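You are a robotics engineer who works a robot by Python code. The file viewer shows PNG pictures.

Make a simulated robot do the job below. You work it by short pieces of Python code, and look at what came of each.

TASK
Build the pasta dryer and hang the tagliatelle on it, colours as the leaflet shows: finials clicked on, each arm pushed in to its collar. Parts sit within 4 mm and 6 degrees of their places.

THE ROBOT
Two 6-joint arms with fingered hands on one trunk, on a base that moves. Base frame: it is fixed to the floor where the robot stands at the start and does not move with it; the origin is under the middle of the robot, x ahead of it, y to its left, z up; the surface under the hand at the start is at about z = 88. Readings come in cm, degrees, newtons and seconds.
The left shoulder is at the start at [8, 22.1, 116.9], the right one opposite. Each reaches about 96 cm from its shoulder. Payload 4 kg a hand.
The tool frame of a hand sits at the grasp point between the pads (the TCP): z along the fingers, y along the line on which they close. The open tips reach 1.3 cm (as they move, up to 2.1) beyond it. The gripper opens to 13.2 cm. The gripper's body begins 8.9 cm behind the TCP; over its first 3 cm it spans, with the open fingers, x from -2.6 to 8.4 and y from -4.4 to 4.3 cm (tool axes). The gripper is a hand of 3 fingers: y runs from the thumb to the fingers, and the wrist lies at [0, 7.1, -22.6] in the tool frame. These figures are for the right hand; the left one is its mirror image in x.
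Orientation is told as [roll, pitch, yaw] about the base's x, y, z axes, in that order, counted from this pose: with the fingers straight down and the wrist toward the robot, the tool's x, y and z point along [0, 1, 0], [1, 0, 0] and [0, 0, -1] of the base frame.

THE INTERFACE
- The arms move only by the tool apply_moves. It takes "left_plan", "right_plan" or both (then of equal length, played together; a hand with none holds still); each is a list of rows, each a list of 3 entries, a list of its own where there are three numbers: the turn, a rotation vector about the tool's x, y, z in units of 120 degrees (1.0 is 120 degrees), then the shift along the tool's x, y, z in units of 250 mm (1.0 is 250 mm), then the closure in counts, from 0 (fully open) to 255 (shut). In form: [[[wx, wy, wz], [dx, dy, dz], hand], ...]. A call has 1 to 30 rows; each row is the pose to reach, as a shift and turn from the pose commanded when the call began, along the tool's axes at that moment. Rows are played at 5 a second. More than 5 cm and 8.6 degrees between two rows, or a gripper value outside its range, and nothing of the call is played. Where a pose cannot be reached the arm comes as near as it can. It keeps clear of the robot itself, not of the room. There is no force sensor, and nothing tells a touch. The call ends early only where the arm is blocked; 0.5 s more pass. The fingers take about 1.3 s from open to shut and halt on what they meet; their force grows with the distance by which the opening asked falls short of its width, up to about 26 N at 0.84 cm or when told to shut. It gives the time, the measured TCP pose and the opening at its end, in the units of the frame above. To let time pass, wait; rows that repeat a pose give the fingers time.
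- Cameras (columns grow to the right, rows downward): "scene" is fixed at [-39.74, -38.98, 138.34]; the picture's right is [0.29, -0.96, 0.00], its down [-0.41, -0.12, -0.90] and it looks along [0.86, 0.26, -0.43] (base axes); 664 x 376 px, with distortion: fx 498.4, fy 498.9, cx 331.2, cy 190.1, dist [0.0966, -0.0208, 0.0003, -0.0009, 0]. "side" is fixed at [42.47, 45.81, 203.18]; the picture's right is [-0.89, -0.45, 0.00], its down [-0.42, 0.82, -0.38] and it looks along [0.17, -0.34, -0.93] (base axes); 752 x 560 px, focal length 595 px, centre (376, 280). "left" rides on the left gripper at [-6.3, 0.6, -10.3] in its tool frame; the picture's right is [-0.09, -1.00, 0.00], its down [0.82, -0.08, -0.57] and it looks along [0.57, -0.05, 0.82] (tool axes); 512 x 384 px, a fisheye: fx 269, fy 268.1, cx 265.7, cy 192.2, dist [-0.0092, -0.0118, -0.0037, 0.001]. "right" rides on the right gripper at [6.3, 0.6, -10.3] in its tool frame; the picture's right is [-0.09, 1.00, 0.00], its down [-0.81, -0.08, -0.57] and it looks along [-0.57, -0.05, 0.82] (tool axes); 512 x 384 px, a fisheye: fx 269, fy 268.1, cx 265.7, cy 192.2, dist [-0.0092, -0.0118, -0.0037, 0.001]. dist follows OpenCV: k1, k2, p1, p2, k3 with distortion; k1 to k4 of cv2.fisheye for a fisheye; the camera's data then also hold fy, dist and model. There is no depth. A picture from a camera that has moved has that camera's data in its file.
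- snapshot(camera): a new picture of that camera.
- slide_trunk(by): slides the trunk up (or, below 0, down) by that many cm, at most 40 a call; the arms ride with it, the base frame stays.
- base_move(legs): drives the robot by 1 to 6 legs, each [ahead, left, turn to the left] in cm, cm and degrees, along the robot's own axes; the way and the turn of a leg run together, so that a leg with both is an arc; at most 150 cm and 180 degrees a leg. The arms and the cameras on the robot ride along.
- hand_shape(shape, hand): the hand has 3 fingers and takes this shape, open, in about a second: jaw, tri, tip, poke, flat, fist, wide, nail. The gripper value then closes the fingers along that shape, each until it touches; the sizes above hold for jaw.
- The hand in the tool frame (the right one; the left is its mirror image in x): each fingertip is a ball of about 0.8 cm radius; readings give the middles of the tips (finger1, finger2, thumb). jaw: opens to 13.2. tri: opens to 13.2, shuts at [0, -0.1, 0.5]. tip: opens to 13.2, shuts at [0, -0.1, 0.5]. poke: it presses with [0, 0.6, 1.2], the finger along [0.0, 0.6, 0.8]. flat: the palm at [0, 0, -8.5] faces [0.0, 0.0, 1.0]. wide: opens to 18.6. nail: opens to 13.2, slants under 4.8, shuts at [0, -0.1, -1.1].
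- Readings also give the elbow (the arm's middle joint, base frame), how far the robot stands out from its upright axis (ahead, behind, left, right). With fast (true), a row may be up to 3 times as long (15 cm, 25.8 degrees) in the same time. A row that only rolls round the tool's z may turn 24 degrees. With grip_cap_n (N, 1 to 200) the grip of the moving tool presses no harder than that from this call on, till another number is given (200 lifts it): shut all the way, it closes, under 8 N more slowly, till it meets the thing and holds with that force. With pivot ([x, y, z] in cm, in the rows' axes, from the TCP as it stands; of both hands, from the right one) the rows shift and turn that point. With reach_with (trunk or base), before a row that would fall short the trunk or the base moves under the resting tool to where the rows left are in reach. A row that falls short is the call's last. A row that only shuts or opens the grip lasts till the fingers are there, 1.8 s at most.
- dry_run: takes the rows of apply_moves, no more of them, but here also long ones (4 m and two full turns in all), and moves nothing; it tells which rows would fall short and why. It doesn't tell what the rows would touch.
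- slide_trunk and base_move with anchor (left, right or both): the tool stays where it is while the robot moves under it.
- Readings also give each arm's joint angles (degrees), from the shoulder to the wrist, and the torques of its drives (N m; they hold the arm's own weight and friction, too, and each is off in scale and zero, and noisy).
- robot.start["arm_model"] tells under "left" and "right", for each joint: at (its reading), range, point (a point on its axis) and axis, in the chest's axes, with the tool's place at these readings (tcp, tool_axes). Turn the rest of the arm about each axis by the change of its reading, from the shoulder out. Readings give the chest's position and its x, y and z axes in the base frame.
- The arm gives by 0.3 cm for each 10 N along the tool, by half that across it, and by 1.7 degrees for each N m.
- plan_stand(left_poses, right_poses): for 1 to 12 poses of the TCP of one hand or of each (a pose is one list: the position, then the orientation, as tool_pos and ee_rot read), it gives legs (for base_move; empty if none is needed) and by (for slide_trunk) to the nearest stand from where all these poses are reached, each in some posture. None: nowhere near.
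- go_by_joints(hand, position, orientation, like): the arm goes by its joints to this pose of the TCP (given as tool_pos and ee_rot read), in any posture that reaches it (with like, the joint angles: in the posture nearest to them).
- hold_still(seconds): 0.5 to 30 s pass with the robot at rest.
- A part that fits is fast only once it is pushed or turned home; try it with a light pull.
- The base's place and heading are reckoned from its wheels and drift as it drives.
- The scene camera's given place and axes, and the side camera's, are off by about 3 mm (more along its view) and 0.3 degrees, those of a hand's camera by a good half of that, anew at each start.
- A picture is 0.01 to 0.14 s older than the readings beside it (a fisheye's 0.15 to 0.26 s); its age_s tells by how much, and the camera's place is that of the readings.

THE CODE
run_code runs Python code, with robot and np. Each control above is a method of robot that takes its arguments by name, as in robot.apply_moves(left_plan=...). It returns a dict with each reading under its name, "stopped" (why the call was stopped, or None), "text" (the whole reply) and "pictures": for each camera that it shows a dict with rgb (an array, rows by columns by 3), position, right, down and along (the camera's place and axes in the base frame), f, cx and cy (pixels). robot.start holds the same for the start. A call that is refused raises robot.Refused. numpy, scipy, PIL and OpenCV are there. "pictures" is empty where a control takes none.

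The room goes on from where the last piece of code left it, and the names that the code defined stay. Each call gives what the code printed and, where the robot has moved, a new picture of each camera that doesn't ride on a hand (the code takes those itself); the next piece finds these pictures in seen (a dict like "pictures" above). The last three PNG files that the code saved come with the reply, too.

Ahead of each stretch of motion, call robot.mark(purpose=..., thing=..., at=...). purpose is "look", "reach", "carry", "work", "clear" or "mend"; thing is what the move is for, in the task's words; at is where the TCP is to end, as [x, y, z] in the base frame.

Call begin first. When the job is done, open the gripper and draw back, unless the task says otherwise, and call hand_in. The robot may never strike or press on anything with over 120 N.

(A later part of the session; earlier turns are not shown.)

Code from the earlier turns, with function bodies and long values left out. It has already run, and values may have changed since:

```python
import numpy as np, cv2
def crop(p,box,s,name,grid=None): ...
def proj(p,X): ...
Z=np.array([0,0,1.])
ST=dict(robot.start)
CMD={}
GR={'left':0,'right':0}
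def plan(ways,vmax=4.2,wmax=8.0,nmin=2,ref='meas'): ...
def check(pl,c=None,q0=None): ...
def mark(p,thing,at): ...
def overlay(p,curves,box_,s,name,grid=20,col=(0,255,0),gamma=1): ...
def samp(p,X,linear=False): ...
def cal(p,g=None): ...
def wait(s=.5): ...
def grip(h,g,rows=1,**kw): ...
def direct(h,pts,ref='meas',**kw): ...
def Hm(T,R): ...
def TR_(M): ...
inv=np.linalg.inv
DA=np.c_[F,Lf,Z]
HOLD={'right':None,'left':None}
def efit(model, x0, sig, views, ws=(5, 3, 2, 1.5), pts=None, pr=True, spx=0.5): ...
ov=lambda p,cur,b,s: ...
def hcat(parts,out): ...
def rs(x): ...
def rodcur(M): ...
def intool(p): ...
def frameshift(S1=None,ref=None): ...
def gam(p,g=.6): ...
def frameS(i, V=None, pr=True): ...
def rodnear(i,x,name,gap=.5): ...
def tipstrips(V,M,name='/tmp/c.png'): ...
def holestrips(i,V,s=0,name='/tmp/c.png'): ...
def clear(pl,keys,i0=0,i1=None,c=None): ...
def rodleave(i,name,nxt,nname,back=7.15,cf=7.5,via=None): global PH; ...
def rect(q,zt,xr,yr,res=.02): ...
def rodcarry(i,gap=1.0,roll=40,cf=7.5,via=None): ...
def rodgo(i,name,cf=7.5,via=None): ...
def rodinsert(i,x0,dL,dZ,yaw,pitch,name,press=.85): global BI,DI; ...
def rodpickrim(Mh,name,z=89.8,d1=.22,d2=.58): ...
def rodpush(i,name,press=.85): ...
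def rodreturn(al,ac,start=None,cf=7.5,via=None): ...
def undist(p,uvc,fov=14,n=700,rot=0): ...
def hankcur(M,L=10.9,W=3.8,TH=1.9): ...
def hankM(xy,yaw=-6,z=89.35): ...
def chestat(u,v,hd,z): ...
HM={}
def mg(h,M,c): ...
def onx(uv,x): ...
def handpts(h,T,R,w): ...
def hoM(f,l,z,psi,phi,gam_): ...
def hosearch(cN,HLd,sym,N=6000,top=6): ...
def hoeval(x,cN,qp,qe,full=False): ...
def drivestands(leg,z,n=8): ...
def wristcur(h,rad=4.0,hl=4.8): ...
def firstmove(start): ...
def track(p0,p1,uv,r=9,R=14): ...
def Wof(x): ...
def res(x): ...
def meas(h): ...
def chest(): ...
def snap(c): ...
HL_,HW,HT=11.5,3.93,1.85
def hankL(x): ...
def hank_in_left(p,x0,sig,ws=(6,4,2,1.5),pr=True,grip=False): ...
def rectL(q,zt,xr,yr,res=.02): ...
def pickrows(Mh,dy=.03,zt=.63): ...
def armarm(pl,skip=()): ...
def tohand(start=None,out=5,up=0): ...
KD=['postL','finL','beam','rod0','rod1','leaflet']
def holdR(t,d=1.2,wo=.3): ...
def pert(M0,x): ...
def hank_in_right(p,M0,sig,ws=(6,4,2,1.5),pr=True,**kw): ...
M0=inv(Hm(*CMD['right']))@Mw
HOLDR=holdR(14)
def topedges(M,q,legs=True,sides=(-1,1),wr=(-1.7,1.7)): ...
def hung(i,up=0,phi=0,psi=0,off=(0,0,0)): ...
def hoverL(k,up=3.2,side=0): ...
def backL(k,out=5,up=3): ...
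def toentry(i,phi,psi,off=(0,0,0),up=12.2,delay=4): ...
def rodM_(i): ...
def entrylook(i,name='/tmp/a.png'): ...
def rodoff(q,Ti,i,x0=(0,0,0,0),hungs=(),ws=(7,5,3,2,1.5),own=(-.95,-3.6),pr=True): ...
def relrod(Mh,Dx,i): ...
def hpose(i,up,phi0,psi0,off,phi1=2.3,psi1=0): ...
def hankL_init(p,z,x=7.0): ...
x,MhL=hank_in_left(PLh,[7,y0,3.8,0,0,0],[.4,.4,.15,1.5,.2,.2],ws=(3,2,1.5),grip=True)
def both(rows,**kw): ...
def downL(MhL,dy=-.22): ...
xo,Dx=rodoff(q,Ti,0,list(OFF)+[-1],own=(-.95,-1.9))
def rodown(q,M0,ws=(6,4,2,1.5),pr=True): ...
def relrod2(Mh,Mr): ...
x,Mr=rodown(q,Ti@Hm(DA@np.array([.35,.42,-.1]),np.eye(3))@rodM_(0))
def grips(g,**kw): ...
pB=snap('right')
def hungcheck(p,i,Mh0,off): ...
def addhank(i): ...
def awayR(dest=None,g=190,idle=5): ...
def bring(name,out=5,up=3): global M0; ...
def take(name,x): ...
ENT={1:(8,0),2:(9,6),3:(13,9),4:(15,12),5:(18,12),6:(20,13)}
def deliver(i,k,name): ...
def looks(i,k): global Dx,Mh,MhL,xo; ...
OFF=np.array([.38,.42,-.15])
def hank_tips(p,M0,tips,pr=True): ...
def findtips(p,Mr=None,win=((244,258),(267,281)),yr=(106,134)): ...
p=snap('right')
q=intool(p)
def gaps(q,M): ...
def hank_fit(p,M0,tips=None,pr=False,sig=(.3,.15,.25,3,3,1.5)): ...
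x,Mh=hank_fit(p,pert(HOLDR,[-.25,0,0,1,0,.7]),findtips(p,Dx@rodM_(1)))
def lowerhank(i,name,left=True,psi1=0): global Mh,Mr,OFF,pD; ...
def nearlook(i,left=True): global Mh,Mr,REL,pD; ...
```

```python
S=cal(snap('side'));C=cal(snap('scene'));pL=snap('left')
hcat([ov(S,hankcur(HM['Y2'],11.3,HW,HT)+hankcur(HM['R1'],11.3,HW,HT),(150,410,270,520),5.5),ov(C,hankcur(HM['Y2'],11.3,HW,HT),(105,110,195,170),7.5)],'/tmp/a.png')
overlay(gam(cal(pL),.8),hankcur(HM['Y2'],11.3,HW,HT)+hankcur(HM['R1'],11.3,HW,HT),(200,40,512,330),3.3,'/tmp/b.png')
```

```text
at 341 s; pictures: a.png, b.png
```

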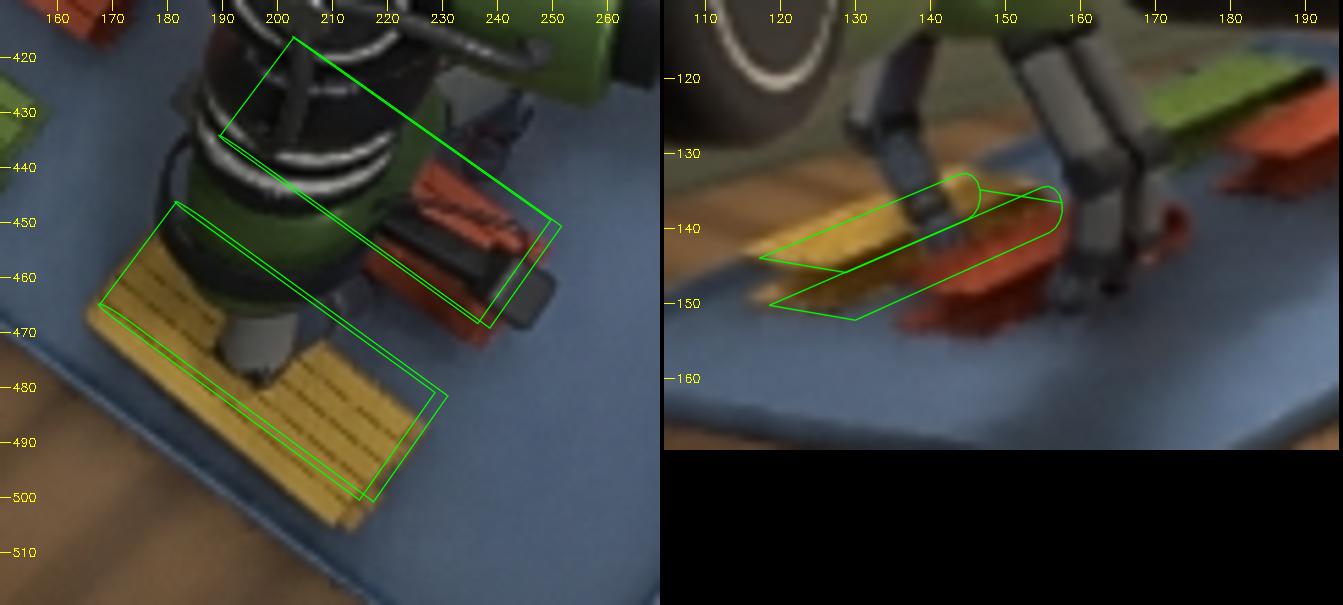

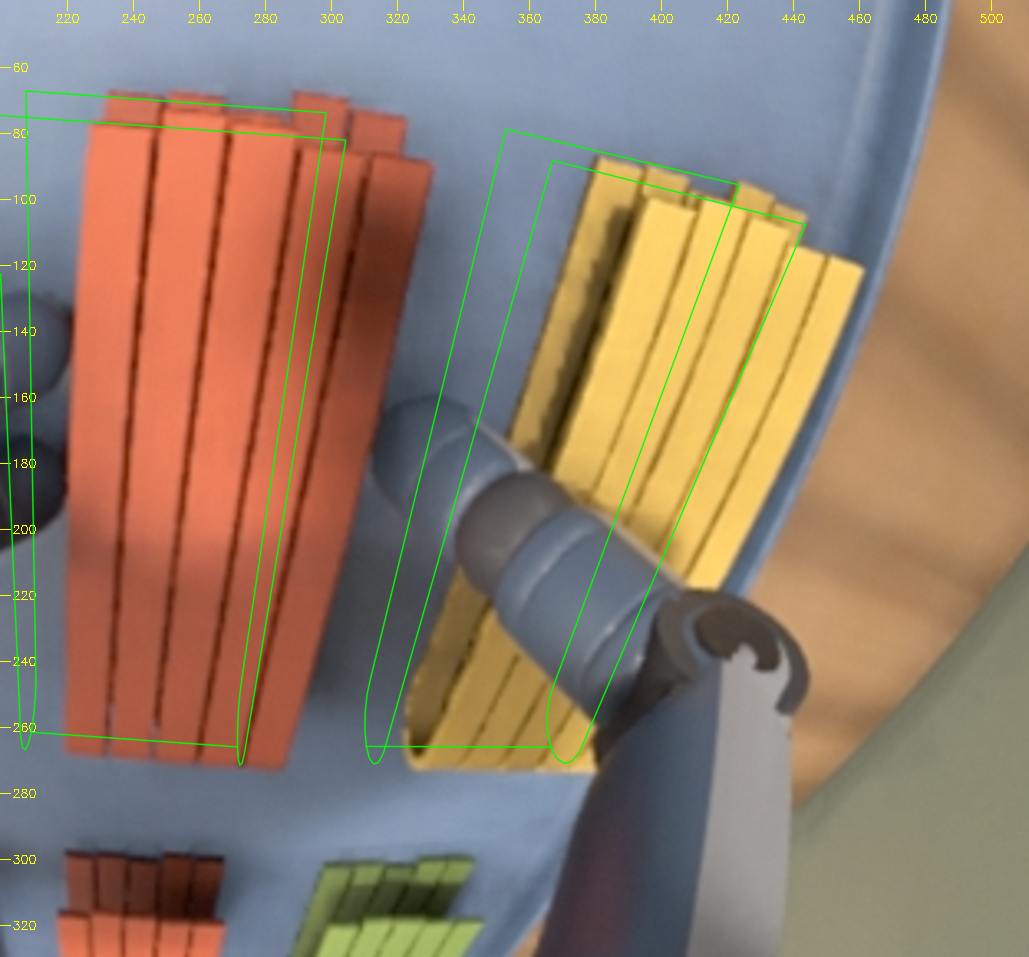

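```python
def setdown(i,name,left=True,psi1=4,drop=.15):
    global OFF,pB
    e=ENT[i];OFF=OFF+[REL[0]-4.22,REL[1]*.8,0];uf=.9+(REL[2]+.68)+drop
    print('uf',round(uf,2),'OFF',OFF.round(2));uf=np.clip(uf,-.3,.35)
    P=lambda u,ps:TR_(hung(i,u,2.3+(e[0]-2.3)*max(u,0)/12.2,ps,OFF)@inv(HOLD['right']))
    ps0=PSI0+(e[1]-PSI0)*.9/12.2
    mark('carry',name,P(uf,psi1)[0])
    direct('right',[P((.9+uf)/2,(ps0+psi1)/2),P(uf,psi1),P(uf,psi1)],ref='cmd')
    mark('clear',name,CMD['right'][0]);T,R=CMD['right']
    rows={'right':[(T+.06*R[:,1],R,212),(T+.14*R[:,1],R,208)]}
    Mh0=HOLD['right'];GR['right']=218
    both(rows);HOLD['right']=None
    if left: mark('reach',LEFTNAME,CMD['left'][0]);grip('left',255,grip_cap_n=6)
    else: wait(1)
    pB=p=snap('right');q=intool(p);Ti=inv(Hm(*CMD['right']));M0=Ti@hung(i,-.1,2.3,0,OFF)
    x,Mh2=hank_fit(p,M0,None,sig=(.25,.2,.25,.5,.5,1.5));xr,Mr=rodown(q,Ti@Hm(DA@(OFF+[0,0,-.1]),np.eye(3))@rodM_(i),pr=False);r=relrod2(Mh2,Mr)
    overlay(gam(q,.7),hankcur(Mh2,11.3,HW,HT)+rodcur(Mr),(150,60,380,290),4,'/tmp/a.png');addhank(i);frameshift()
    if left:
        pL=snap('left');x,M_=hank_in_left(pL,[7,-.15,.6,0,0,0],[.4,.4,.15,1.5,.2,.2],ws=(4,2,1.5),grip=True,pr=False);print('left',x.round(2));overlay(gam(intool(pL),.8),hankcur(M_,HL_,HW,HT),(130,10,420,300),2.2,'/tmp/b.png')
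        HOLD['left']=hankL([x[0],x[1]+.15,.6,x[3],0,0])
PSI0=0;LEFTNAME='first red hank'
setdown(1,'first yellow hank')
```

```text
uf 0.03 OFF [ 0.2   0.36 -0.15]
right N 3 at [ 63.09  11.39 116.68] err [-0.04 -0.01  0.01] ang [ 0.07  0.06 -0.13] w 1.78 t 342.0
right N 2 at [ 63.08  11.38 116.67] err [-0.02  0.12  0.  ] ang [ 0.07  0.06 -0.13] w 2.11 t 342.9
left w 3.05 [[-1.12, 2.19, 0.49], [1.19, 2.25, 0.52], [-0.03, -2.28, 0.42]] [73.52 47.84 89.9 ]
hank [ 0.06 -0.13  0.32  0.35 -4.91 -0.14] 8 gap res 0.4 tip res None
hank centre is 4.07 from the collar face; rod n 0.03 a -0.89; yaw 0.4 pitch -3.3
 finial L [-0.03 -0.08] 0.93 finial R [-0.02 -0.02] 0.96
left [ 6.88  0.    0.55  1.65 -0.02  0.06]
at 344 s; pictures: scene, side, a.png, b.png
```

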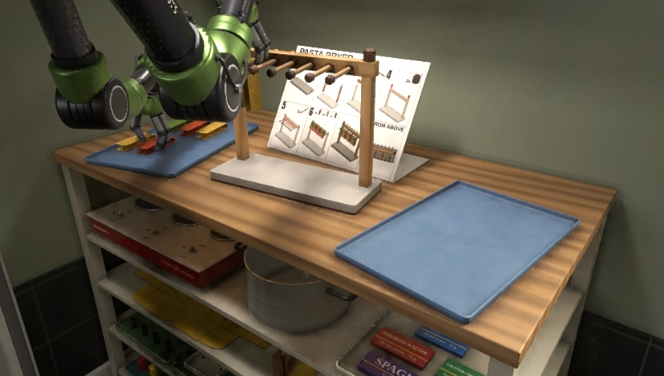

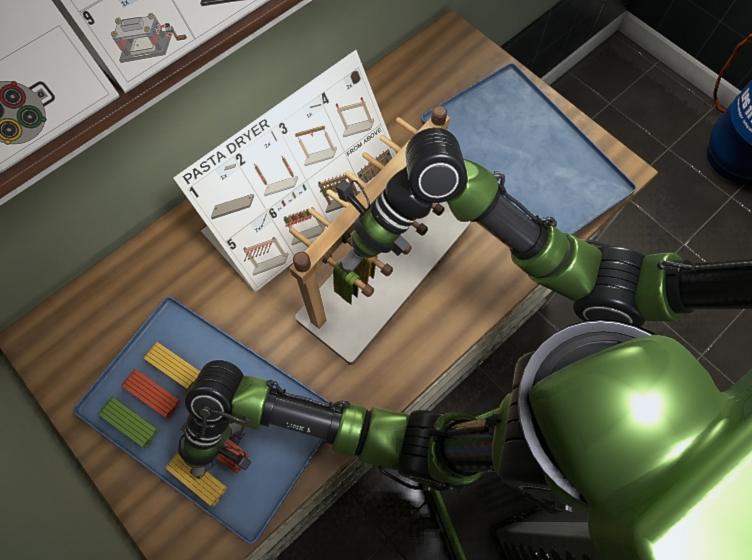

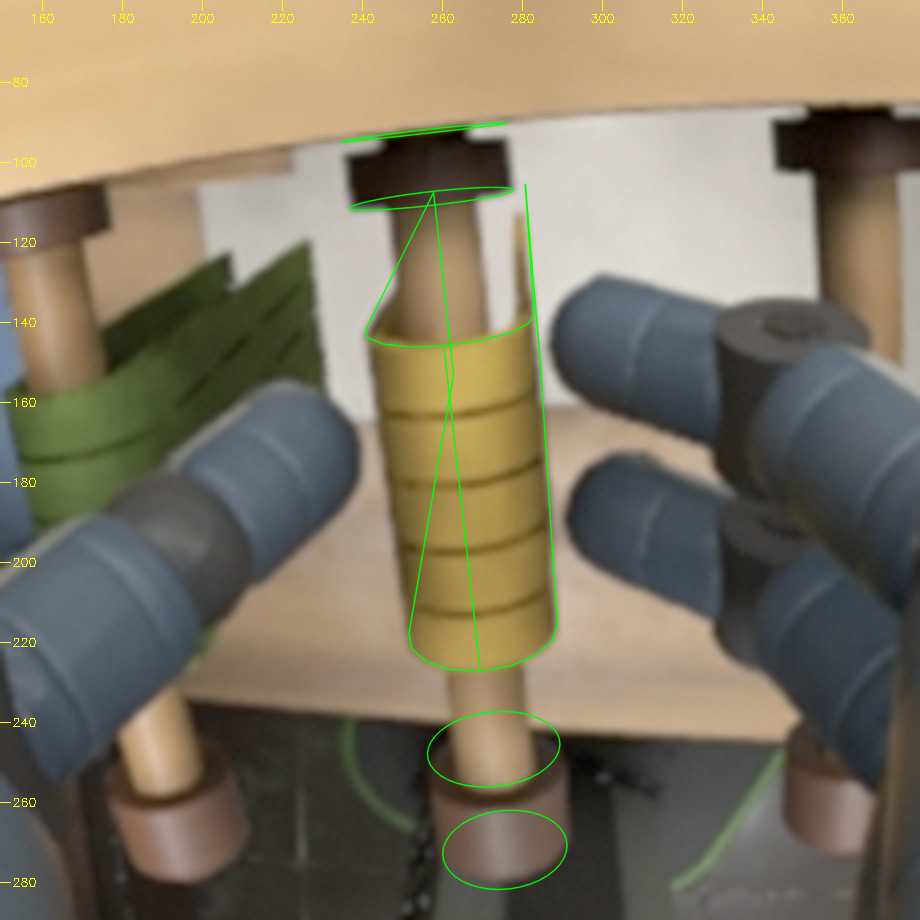

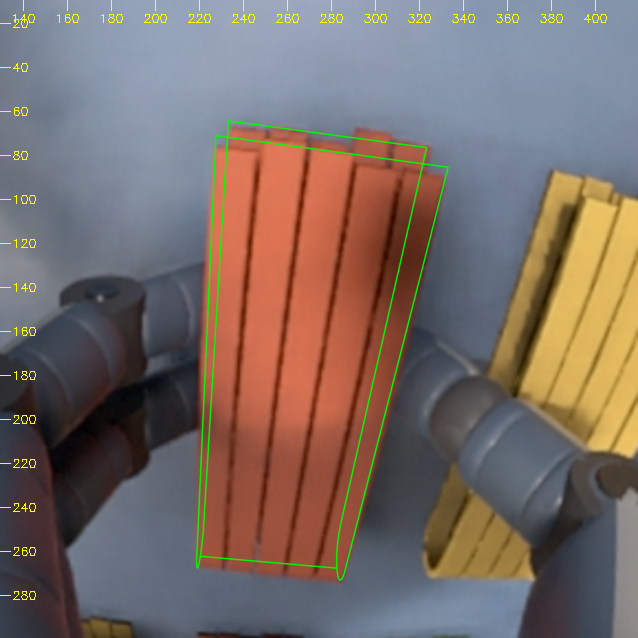

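```python
x,MhR=bring('first red hank',out=2,up=3)
```

```text
clear (2.8, 'finL', 24, 60) 1.3
left N 24 at [ 65.38  16.38 127.56] err [-0.09  0.02 -0.18] ang [0.11 0.05 0.03] w 2.82 t 349.9
right N 24 at [ 63.3   13.08 136.78] err [0.   0.05 0.03] ang [-0.1   0.07 -0.21] w 3.35 t 349.9
fit [0.019, -0.034, 0.155, -0.015, 0.243, -0.148]
 sd [0.043, 0.018, 0.112, 0.998, 1.015, 0.383]
   R [-0.2, 0.1, 0.2, -0.1, 0.1]
in left [ 6.85 -0.03  0.46  1.5   0.75 -0.39]
at 350 s; pictures: scene, side, a.png
```

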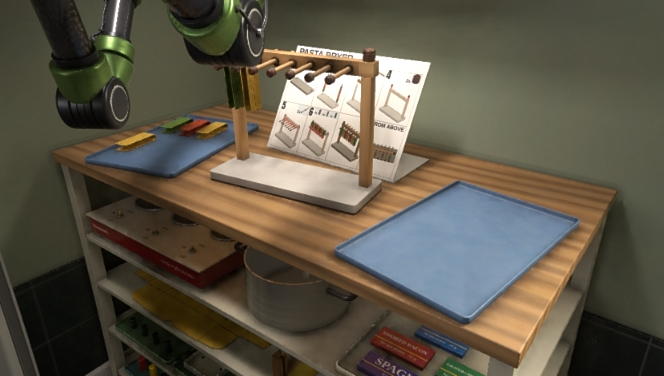

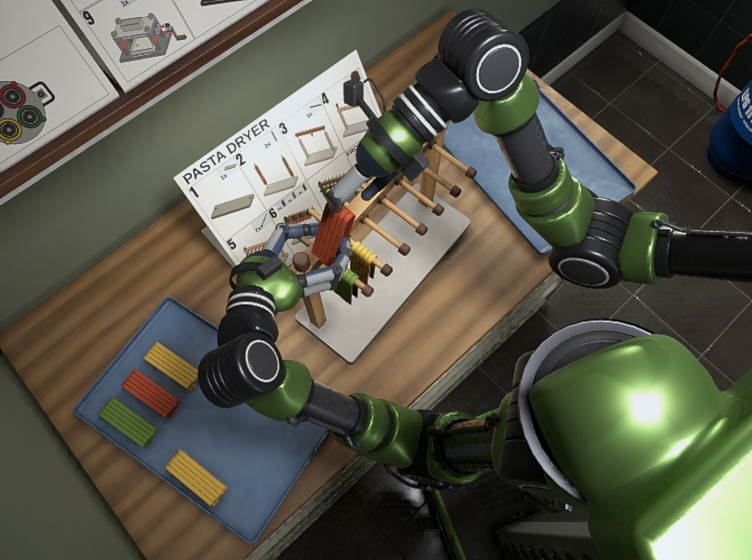

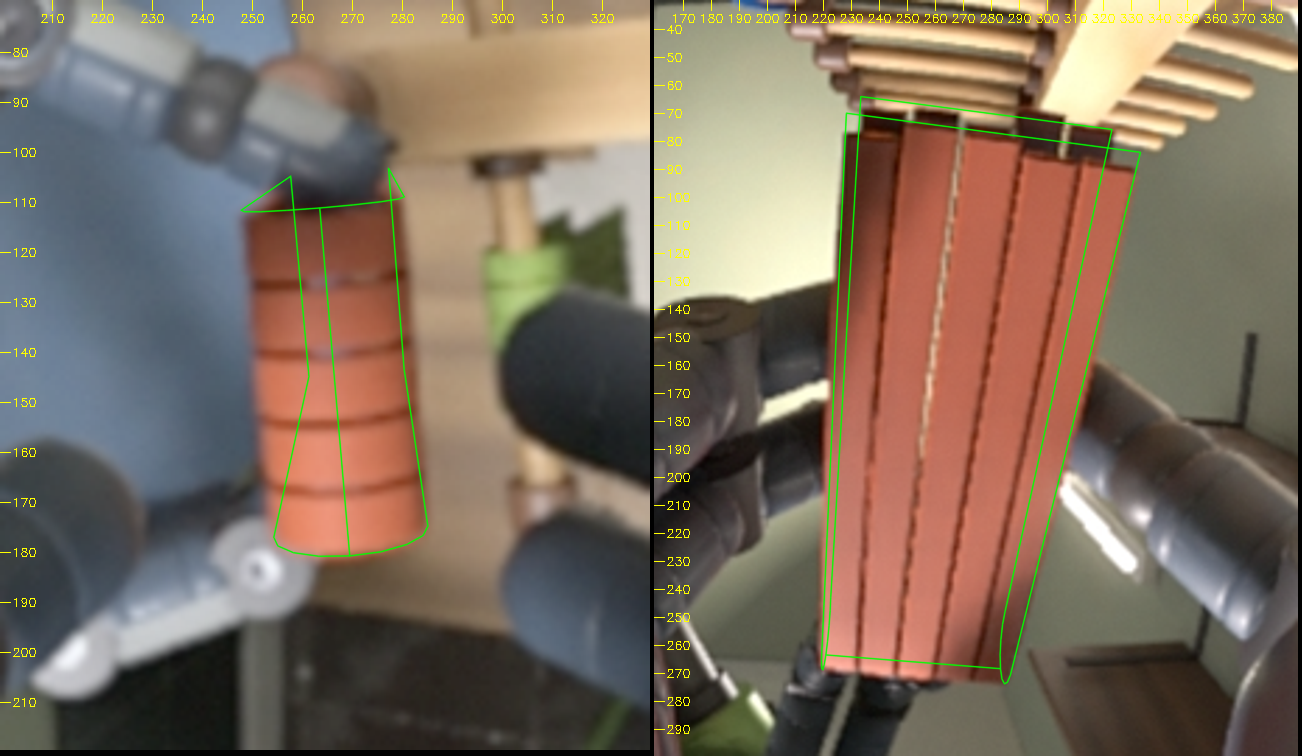

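```python
def take(name,x):
    M=pert(M0,[x[0]*.7-.18,x[1]*.8,-.08,0,0,0]);B=TR_(Hm(*CMD['right'])@M@inv(HOLDR));A=CMD['right']
    mark('reach',name,B[0])
    direct('right',[(B[0]-d*B[1][:,2],B[1]) for d in(3.0,1.8,.7,.1,0)],ref='cmd')
    grip('right',255,grip_cap_n=6)
    assert 1.4<ST['right_width']<2.1
    mark('clear',name,CMD['left'][0]);grip('left',160);HOLD['left']=None
    p=snap('right');x,M=hank_fit(p,pert(HOLDR,[-.1,0,0,.8,-.3,.7]),None,sig=(.25,.15,.2,.2,.1,1.5));HOLD['right']=M
    overlay(gam(intool(p),.7),hankcur(M,11.3,HW,HT),(215,95,315,235),4,'/tmp/c.png');return x
def looks(i,k):
    global Mh,Dx,MhL,xo
    p=snap('right');q=intool(p);Ti=inv(Hm(*CMD['right']))
    xo,Dx=rodoff(q,Ti,i,[.28,.45,-.05,-.5],ws=(5,3,2,1.5),own=(-.95,-3.0));tp=findtips(p,Dx@rodM_(i));print('tips',tp.round(1).tolist())
    x,Mh=hank_fit(p,HOLD['right'],tp,sig=(.15,.1,.15,3,3,1));o=relrod(Mh,Dx,i)
    hcat([ov(gam(q,.7),hankcur(Mh,11.3,HW,HT)+sum([rodcur(Dx@rodM_(j)) for j in range(max(0,i-1),min(7,i+2))],[]),(195,55,335,175),5),(crop,gam(q,.7),(230,80,300,160),8)],'/tmp/a.png')
    if k:
        pL=snap('left');y0=hankL_init(pL,3.8);x,MhL=hank_in_left(pL,[7.1,y0,3.8,0,0,0],[.4,.4,.15,1.5,.2,.2],ws=(3,2,1.5),grip=True)
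        overlay(gam(intool(pL),.8),hankcur(MhL,HL_,HW,HT),(130,10,420,300),2.2,'/tmp/b.png')
    return o
OFF=np.array([.28,.5,-.1]);HOLDN=hankL([6.8,.1,.6,0,0,0])
x=take('first red hank',x)
if np.abs(x[:3]).max()<.4 and np.abs(x[3:]).max()<4: o=deliver(2,'Y3','first red hank')
```

```text
right N 5 at [ 64.5   14.09 133.34] err [-0.04  0.07  0.09] ang [-0.1   0.07 -0.21] w 3.35 t 351.9
right w 1.74 [[1.23, 1.66, 0.5], [-1.24, 1.69, 0.49], [0.1, -1.76, 0.43]] [ 64.51  14.05 133.33]
left w 4.9 [[-1.16, 3.11, 0.5], [1.19, 3.25, 0.46], [0.01, -3.3, 0.38]] [ 65.38  16.36 127.57]
hank [ 0.24  0.06 -0.02 -0.01  0.   -0.01] 8 gap res 1.1 tip res None
right N 24 margin 6 maxdq 3 min|q6| 95 qend [ -43.   40.    0.  107.   40. -107.  123.] {'postL': (3.3, 0, 60), 'beam': (2.2, 24, 60), 'finL': (2.7, 0, 60), 'rod0': (4.7, 15, 56), 'rod1': (2.5, 24, 56), 'rod2': (-0.1, 24, 56), 'rod3': (3.1, 24, 56), 'hank0': (5.0, 15, 56), 'hank1': (2.6, 24, 56)}
left N 24 margin 17 maxdq 7 min|q6| 85 qend [ 43.  35.   0.  54. -40. -85. -95.] {'table': (3.8, 24, 0), 'beam': (5.8, 24, 44), 'pasta': (1.6, 24, 0)}
 arm-arm 0.3 1
clear (2.2, 'beam', 24, 60)
right N 24 at [ 59.6    6.28 128.56] err [-0.17  0.06  0.03] ang [-0.02  0.03 -0.02] w 1.59 t 359.9
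left N 24 at [89.53 39.09 92.97] err [ 0.03 -0.07 -0.15] ang [ 0.01  0.1  -0.25] w 4.48 t 359.9
fit [0.193, 0.327, -0.083, 0.193]
 sd [0.016, 0.014, 0.071, 0.181]
   R [-0.1, -0.2, -0.2, -0.1, -0.2, 0.1, 0.3, 0.1, 0.2, 0.6, -0.0]
tips [[244.6, 117.1], [275.6, 116.1]]
hank [-0.02  0.03 -0.17  1.68  0.58 -0.6 ] 7 gap res 0.4 tip res [ 0.  -0.1]
rod at the far / near edge: along, (n,a) [(np.float64(-2.31), [-0.54, -12.91]), (np.float64(-6.27), [-0.6, -12.48])]
fit [7.192, -0.346, 3.76, -0.325, 0.042, -0.006]
 sd [0.051, 0.015, 0.048, 0.103, 0.195, 0.198]
   L [0.1, -0.1, -0.1, 0.0, -0.0]
at 360 s; pictures: scene, side, c.png, a.png, b.png
```

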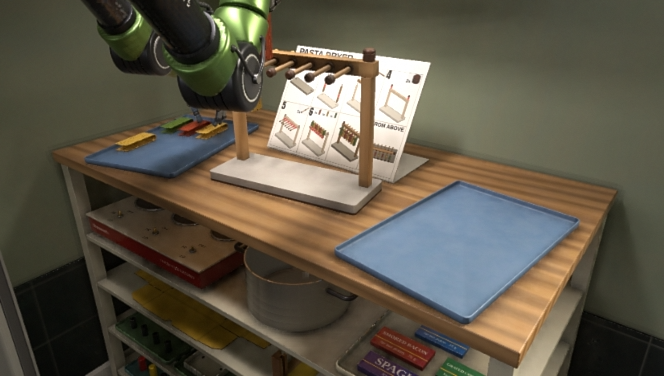

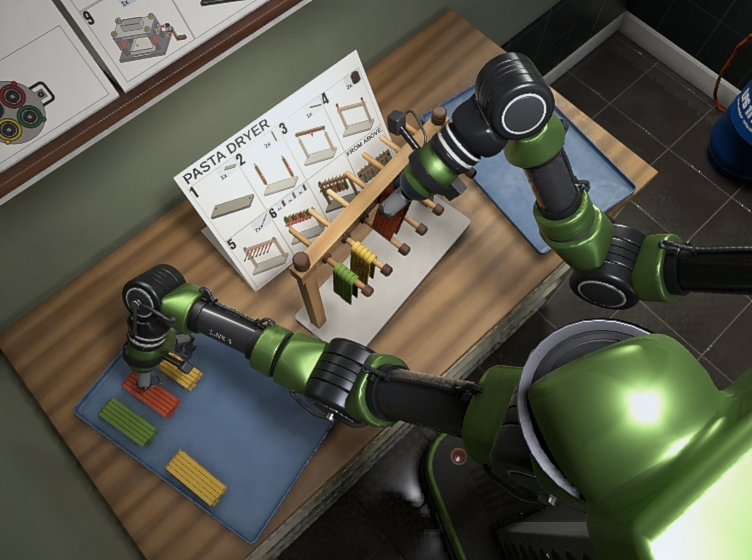

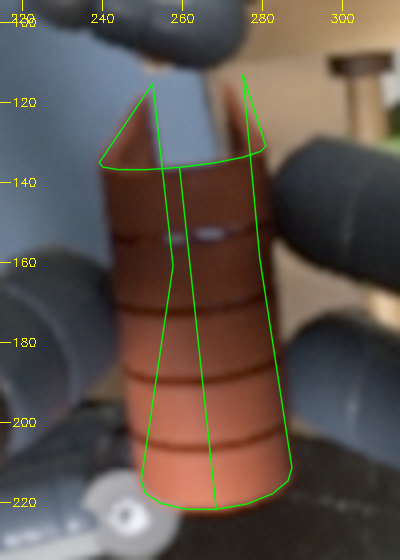

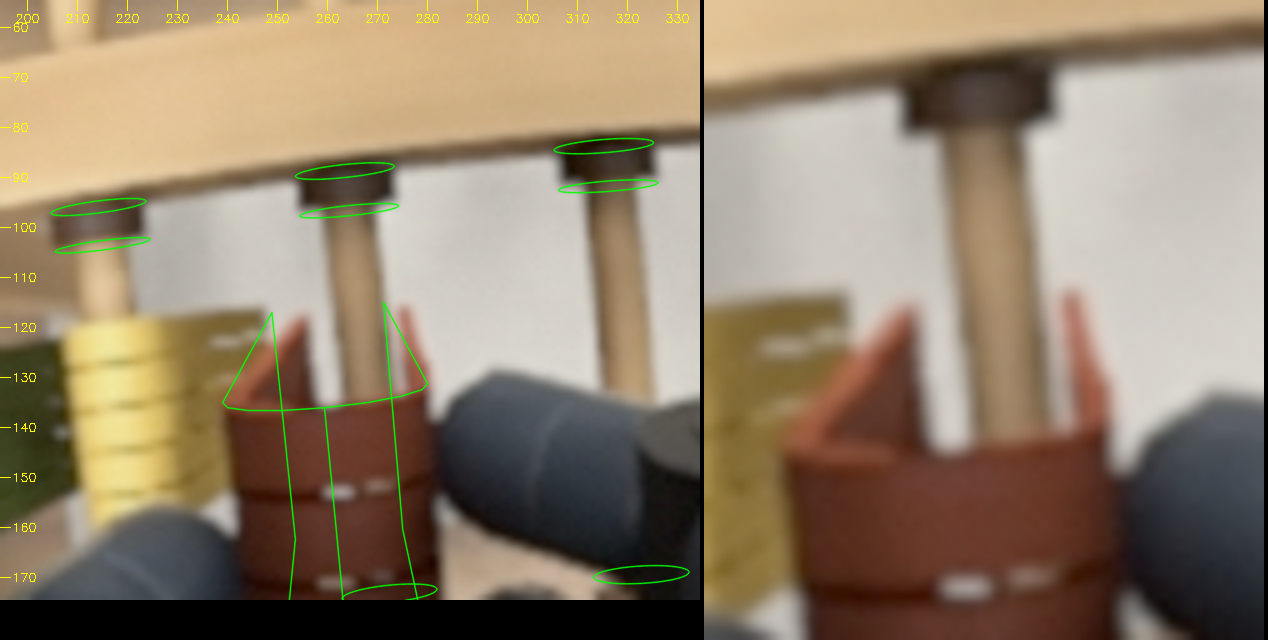

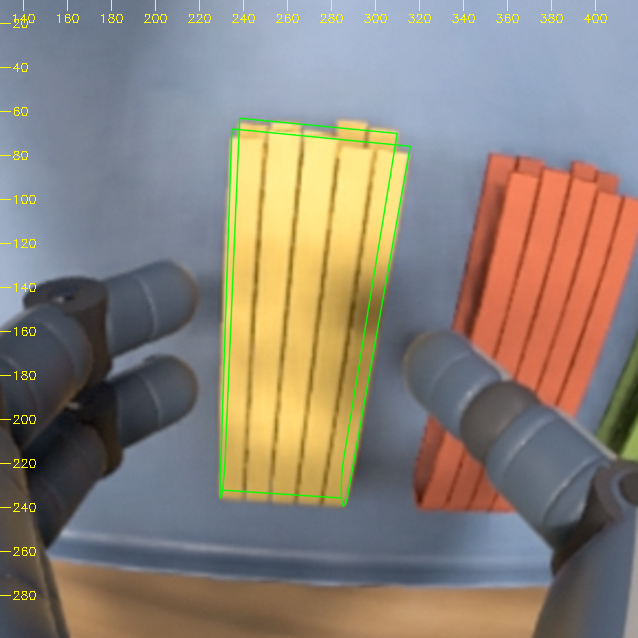

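```python
import inspect
p=snap('right'); x,Mh=hank_fit(p,HOLD['right'],np.array([(255.3,118),(275.6,116.1)]),sig=(.15,.1,.15,3,3,1)); relrod(Mh,Dx,2)
overlay(gam(intool(p),.7),hankcur(Mh,11.3,HW,HT)+rodcur(Dx@rodM_(2)),(215,70,315,235),6,'/tmp/a.png')
crop(gam(intool(p),.7),(230,70,300,150),9,'/tmp/b.png')
print(xo, OFF, CMD['left'], CMD['right'], GR)
print({k:v[:3,3].round(2) for k,v in HM.items()})
```

```text
hank [-0.03  0.07 -0.2  -0.75  0.91 -0.67] 8 gap res 2.0 tip res [ 0.  -0.1]
rod at the far / near edge: along, (n,a) [(np.float64(-2.4), [-0.04, -12.87]), (np.float64(-6.35), [-0.12, -12.46])]
[ 0.19  0.33 -0.08  0.19] [ 0.28  0.5  -0.1 ] (array([89.49, 39.16, 93.12]), array([[ 0.99, -0.1 ,  0.  ],
       [-0.1 , -0.99, -0.  ],
       [ 0.  ,  0.  , -1.  ]])) (array([ 59.77,   6.22, 128.53]), array([[ 0.89, -0.22,  0.39],
       [-0.24, -0.97, -0.  ],
       [ 0.38, -0.09, -0.92]])) {'left': 170, 'right': 255}
{'G1': array([78.86, 33.65, 89.32]), 'Y1': array([79.32, 40.05, 89.32]), 'R1': array([80.07, 46.41, 89.32]), 'Y2': array([80.56, 52.8 , 89.32]), 'Y3': array([96.25, 38.38, 89.32]), 'R2': array([97.  , 44.73, 89.32]), 'G2': array([97.68, 51.12, 89.32])}
at 360 s; pictures: a.png, b.png
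```

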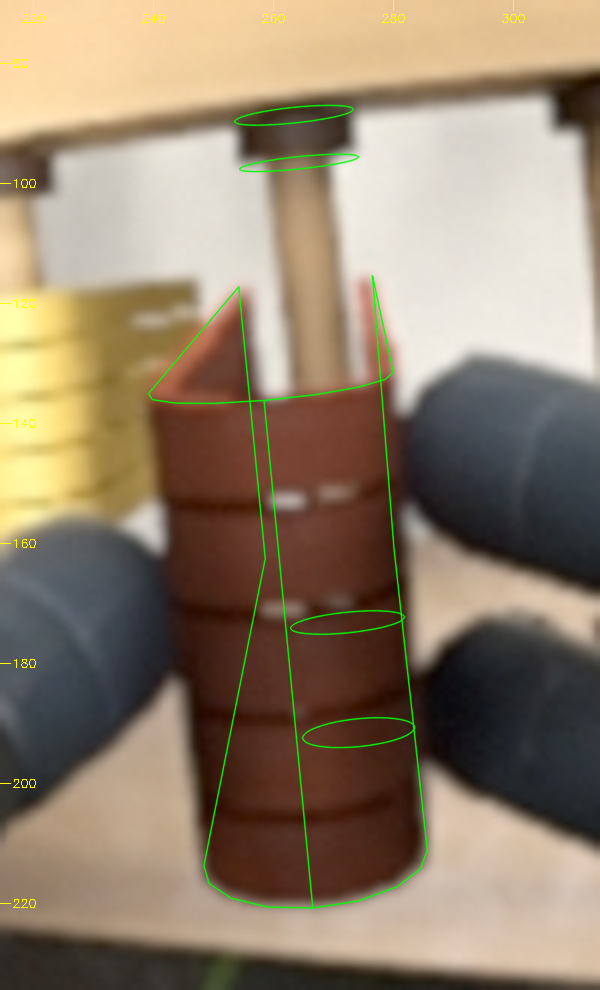

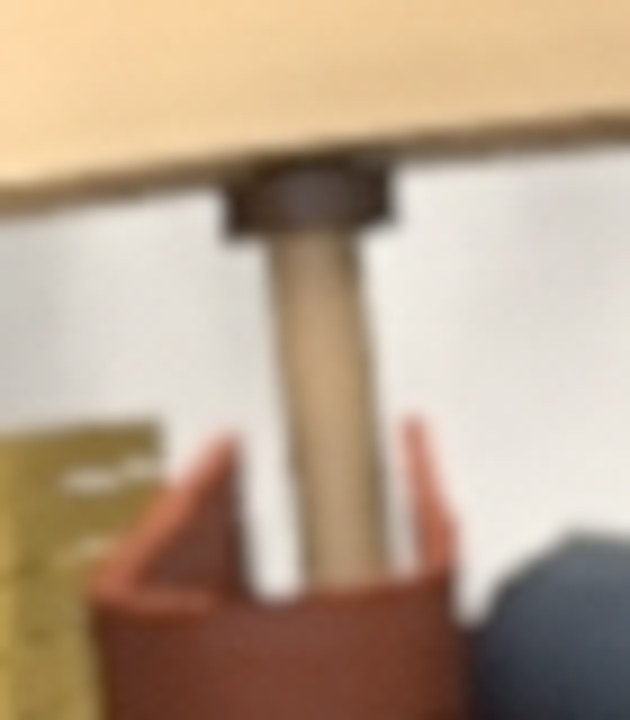

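```python
src=inspect.getsource(findtips).replace("win=((244,258),(267,281))","win=((251,259),(269,281))")
exec(src)
print(findtips(p,Dx@rodM_(2)))
T,R=meas('left')
print(ST['left_width'],ST['left_fingertips'])
print(MhL.round(2))
S=cal(snap('side'))
cur=sum([hankcur(HM[k],HL_,HW,HT) for k in('Y2','Y3','R2','G2')],[])
u=proj(S,np.array([HM[k][:3,3] for k in('Y2','Y3','R2','G2')]));print(u)
overlay(gam(S,.8),cur,(int(u[:,0].min())-50,int(u[:,1].min())-40,int(u[:,0].max())+50,int(u[:,1].max())+70),4,'/tmp/a.png')
pL=snap('left');overlay(gam(intool(pL),.8),hankcur(MhL,HL_,HW,HT),(0,0,512,384),2,'/tmp/b.png')
```

```text
[[254.05 117.62]
 [275.59 116.12]]
4.48 [[-1.21, 3.07, 0.48], [1.18, 3.05, 0.6], [-0.05, -3.2, 0.45]]
[[-0.01 -0.    1.    7.19]
 [-1.   -0.   -0.01 -0.35]
 [ 0.   -1.   -0.    3.76]
 [ 0.    0.    0.    1.  ]]
[[174.69 455.41]
 [150.2  349.83]
 [127.79 376.45]
 [104.8  404.37]]
at 360 s; pictures: a.png, b.png
```

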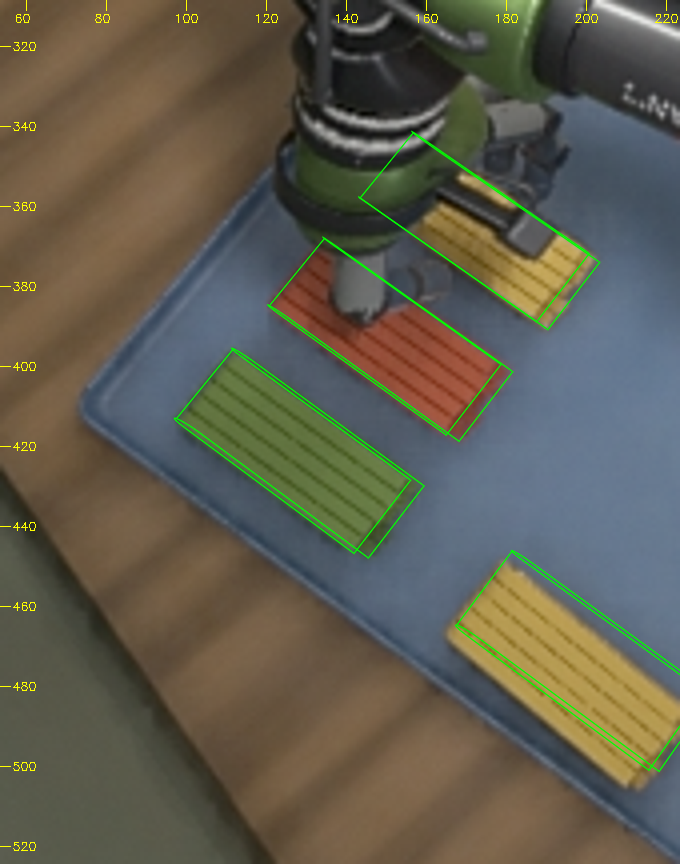

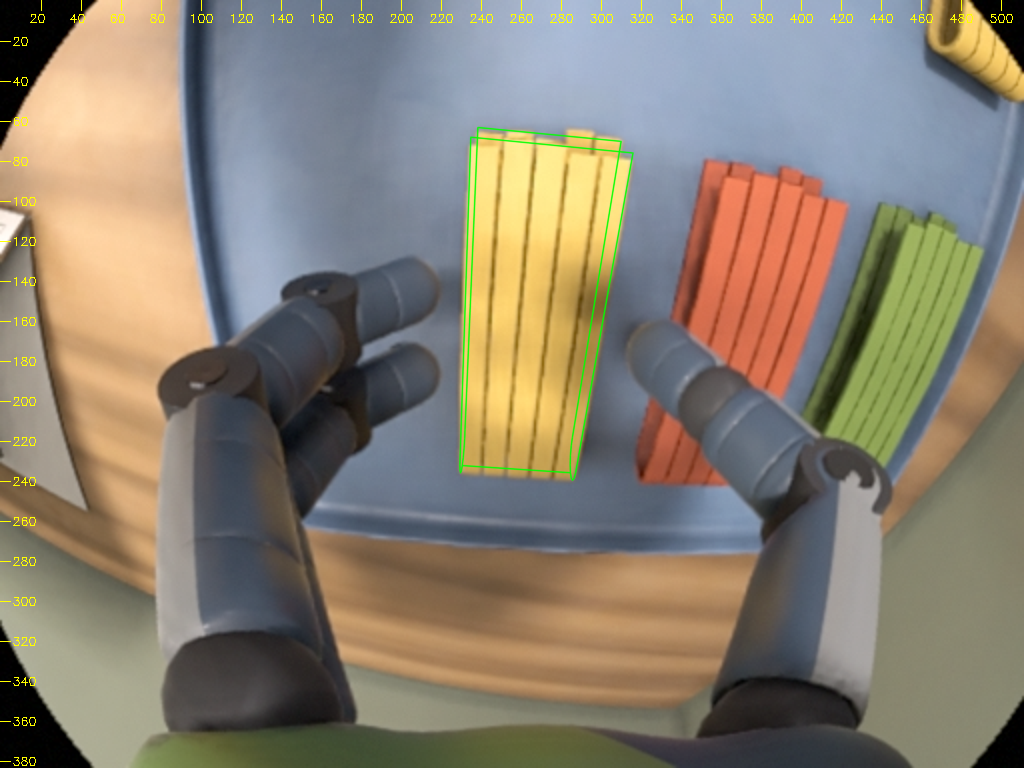

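```python
def downL(MhL,dy=0):
    Tg,R=pickrows(MhL,dy=0,zt=.6);d=CMD['left'][0][2]-Tg[2]
    return [(Tg+z_*Z+s*R[:,1],R) for z_,s in zip((d-.5,d*.62,1.25,.75,.35,0),(.0,.15,.28,.35,.55,.8))]
src=inspect.getsource(nearlook).replace("[7,-.15,.6,0,0,0]","[7,-.8,.6,0,0,0]");exec(src)
ok=lowerhank(2,'red hank',left=True,psi1=0);print(ok,REL)
```

```text
right N 5 at [ 60.36   6.3  126.55] err [-0.04  0.02  0.11] ang [ 0.14  0.07 -0.09] w 1.59 t 361.8
tips moved [-0.8  0.5] rod [ 0.14  0.43 -0.29  0.39]
rod at the far / near edge: along, (n,a) [(np.float64(-2.09), [0.11, -10.93]), (np.float64(-6.04), [0.07, -10.55])]
right N 7 at [ 61.8    6.94 117.63] err [-0.03  0.06  0.03] ang [ 0.2  -0.03  0.  ] w 1.76 t 363.8
left N 7 at [89.71 38.85 89.94] err [ 0.08  0.21 -0.02] ang [-0.09  0.11 -0.25] w 4.48 t 363.8
hank [ 0.02 -0.05  0.08  0.03 -0.03  0.8 ] 8 gap res 0.2 tip res None
fit [-0.117, -0.039, 0.143, 0.153, -0.239]
 sd [0.01, 0.007, 0.048, 0.11, 0.516]
   R [-0.1, 0.1, -0.0, 0.0, -0.5, 0.2, 0.1, 0.3, -0.2, -1.2, 0.1]
hank centre is 4.13 from the collar face; rod n 0.06 a -1.72; yaw -0.6 pitch -0.4
left [ 6.96 -0.74  0.67 -0.38  0.06 -0.  ]
True (np.float64(4.13287414575587), np.float64(0.06096020142736688), np.float64(-1.7222944118302301))
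at 364 s; pictures: scene, side, c.png, a.png, b.png
```

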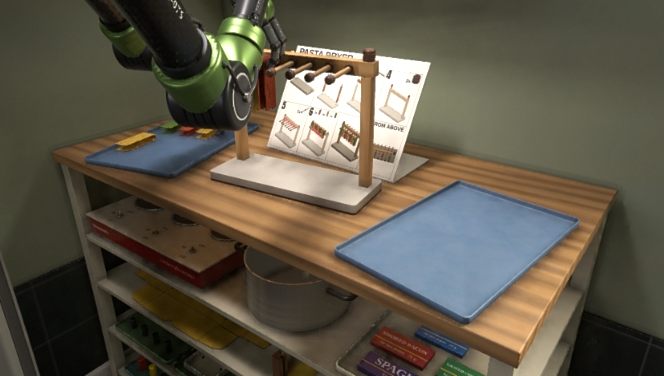

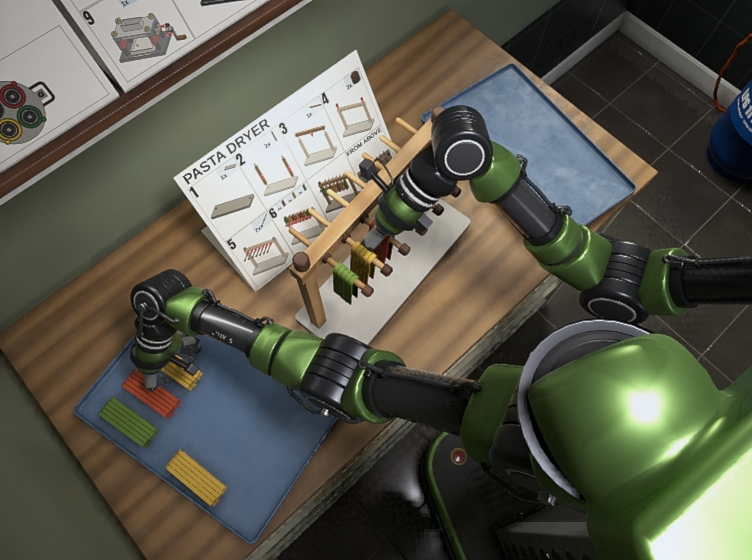

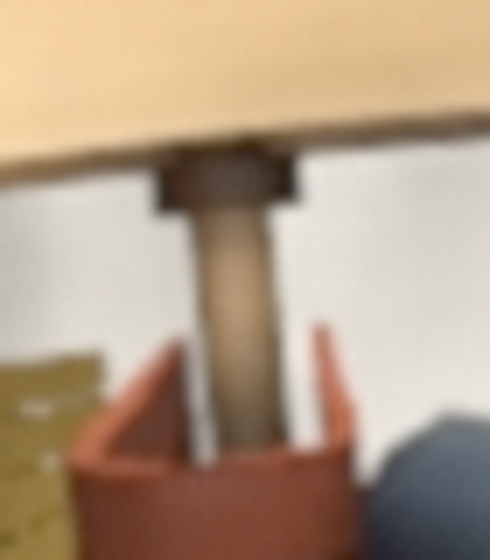

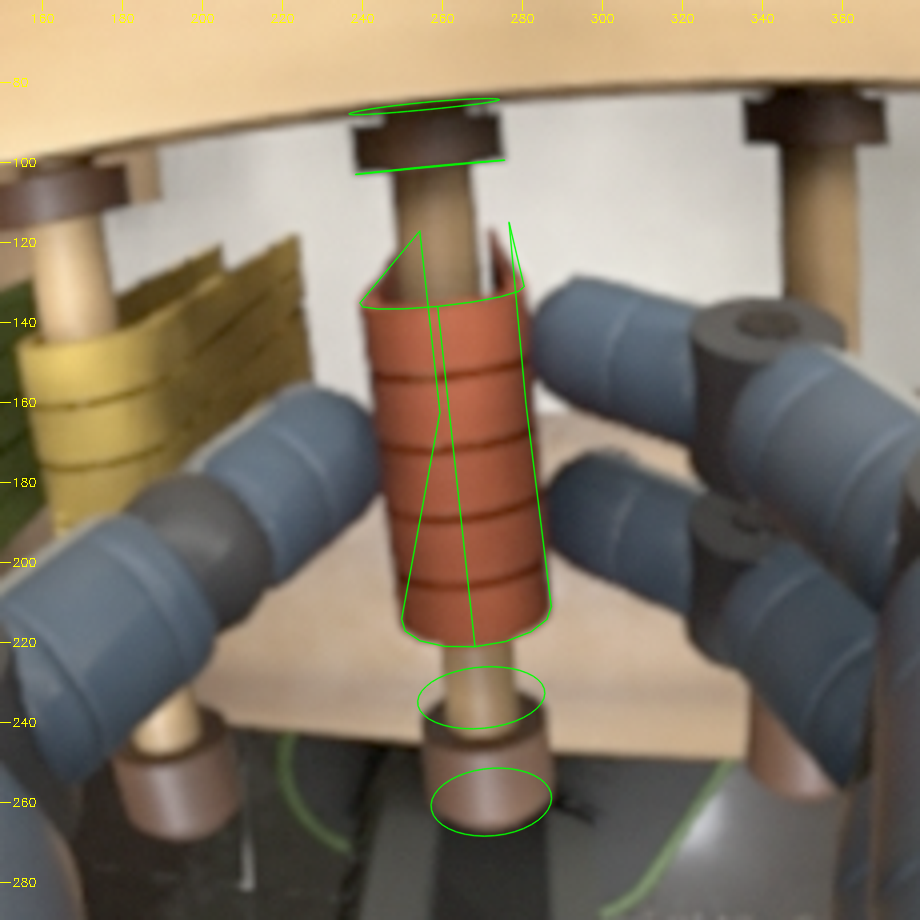

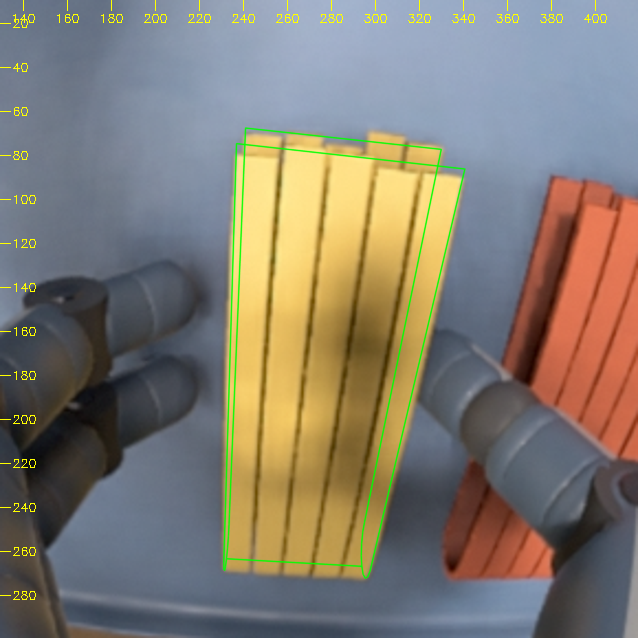

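```python
LEFTNAME='yellow hank'
setdown(2,'red hank',left=True,psi1=4)
print(HOLD['left'].round(2),ST['left_width'])
pl=plan({'left':tohand(out=2,up=3),'right':awayR()},ref='cmd',vmax=4.2,wmax=7.5)
print(clear({'left':pl['left']},KD,0),min(armarm(pl)));check(pl)
```

```text
uf 0.01 OFF [ 0.19  0.43 -0.15]
right N 3 at [ 61.67   6.91 116.7 ] err [-0.13 -0.02  0.  ] ang [-0.01  0.23 -0.18] w 1.76 t 364.6
right N 2 at [ 61.66   6.86 116.74] err [-0.11  0.07  0.05] ang [-0.01  0.23 -0.18] w 2.19 t 365.7
left w 2.94 [[-1.24, 2.36, 0.49], [1.23, 2.22, 0.47], [-0.05, -2.31, 0.39]] [89.61 38.68 90.  ]
hank [-0.12  0.01  0.06  0.   -0.    5.19] 5 gap res 1.4 tip res None
hank centre is 4.31 from the collar face; rod n -0.34 a -0.69; yaw -4.7 pitch 1.0
 finial L [-0.07 -0.23] 0.95 finial R [ 0.04 -0.23] 0.73
left [ 6.97 -0.37  0.57 -1.88  0.    0.06]
[[-0.03  0.    1.    6.97]
 [-1.    0.   -0.03 -0.22]
 [ 0.   -1.    0.    0.6 ]
 [ 0.    0.    0.    1.  ]] 2.94
(2.8, 'finL', 25, 60) 1.4
left N 25 margin 17 maxdq 7 min|q6| 81 qend [  55.    8.    0.  130.   72.  -90. -147.] {'table': (0.4, 0, 53), 'postL': (3.3, 25, 60), 'beam': (4.9, 25, 60), 'finL': (2.8, 25, 60), 'rod0': (5.3, 25, 56), 'pasta': (-1.9, 0, 53), 'hank0': (5.7, 25, 56)}
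right N 25 margin 12 maxdq 2 min|q6| 98 qend [-45.  51.   0.  97.  50. -99. 134.] {'beam': (1.8, 0, 0), 'rod0': (4.0, 0, 35), 'rod1': (-0.1, 0, 5), 'rod2': (0.1, 0, 1), 'rod3': (-0.5, 0, 4), 'rod4': (2.9, 0, 7), 'hank0': (4.1, 0, 35), 'hank1': (0.1, 0, 5), 'hank2': (0.1, 1, 1)}
 arm-arm 1.4 23
at 368 s; pictures: scene, side, a.png, b.png
```

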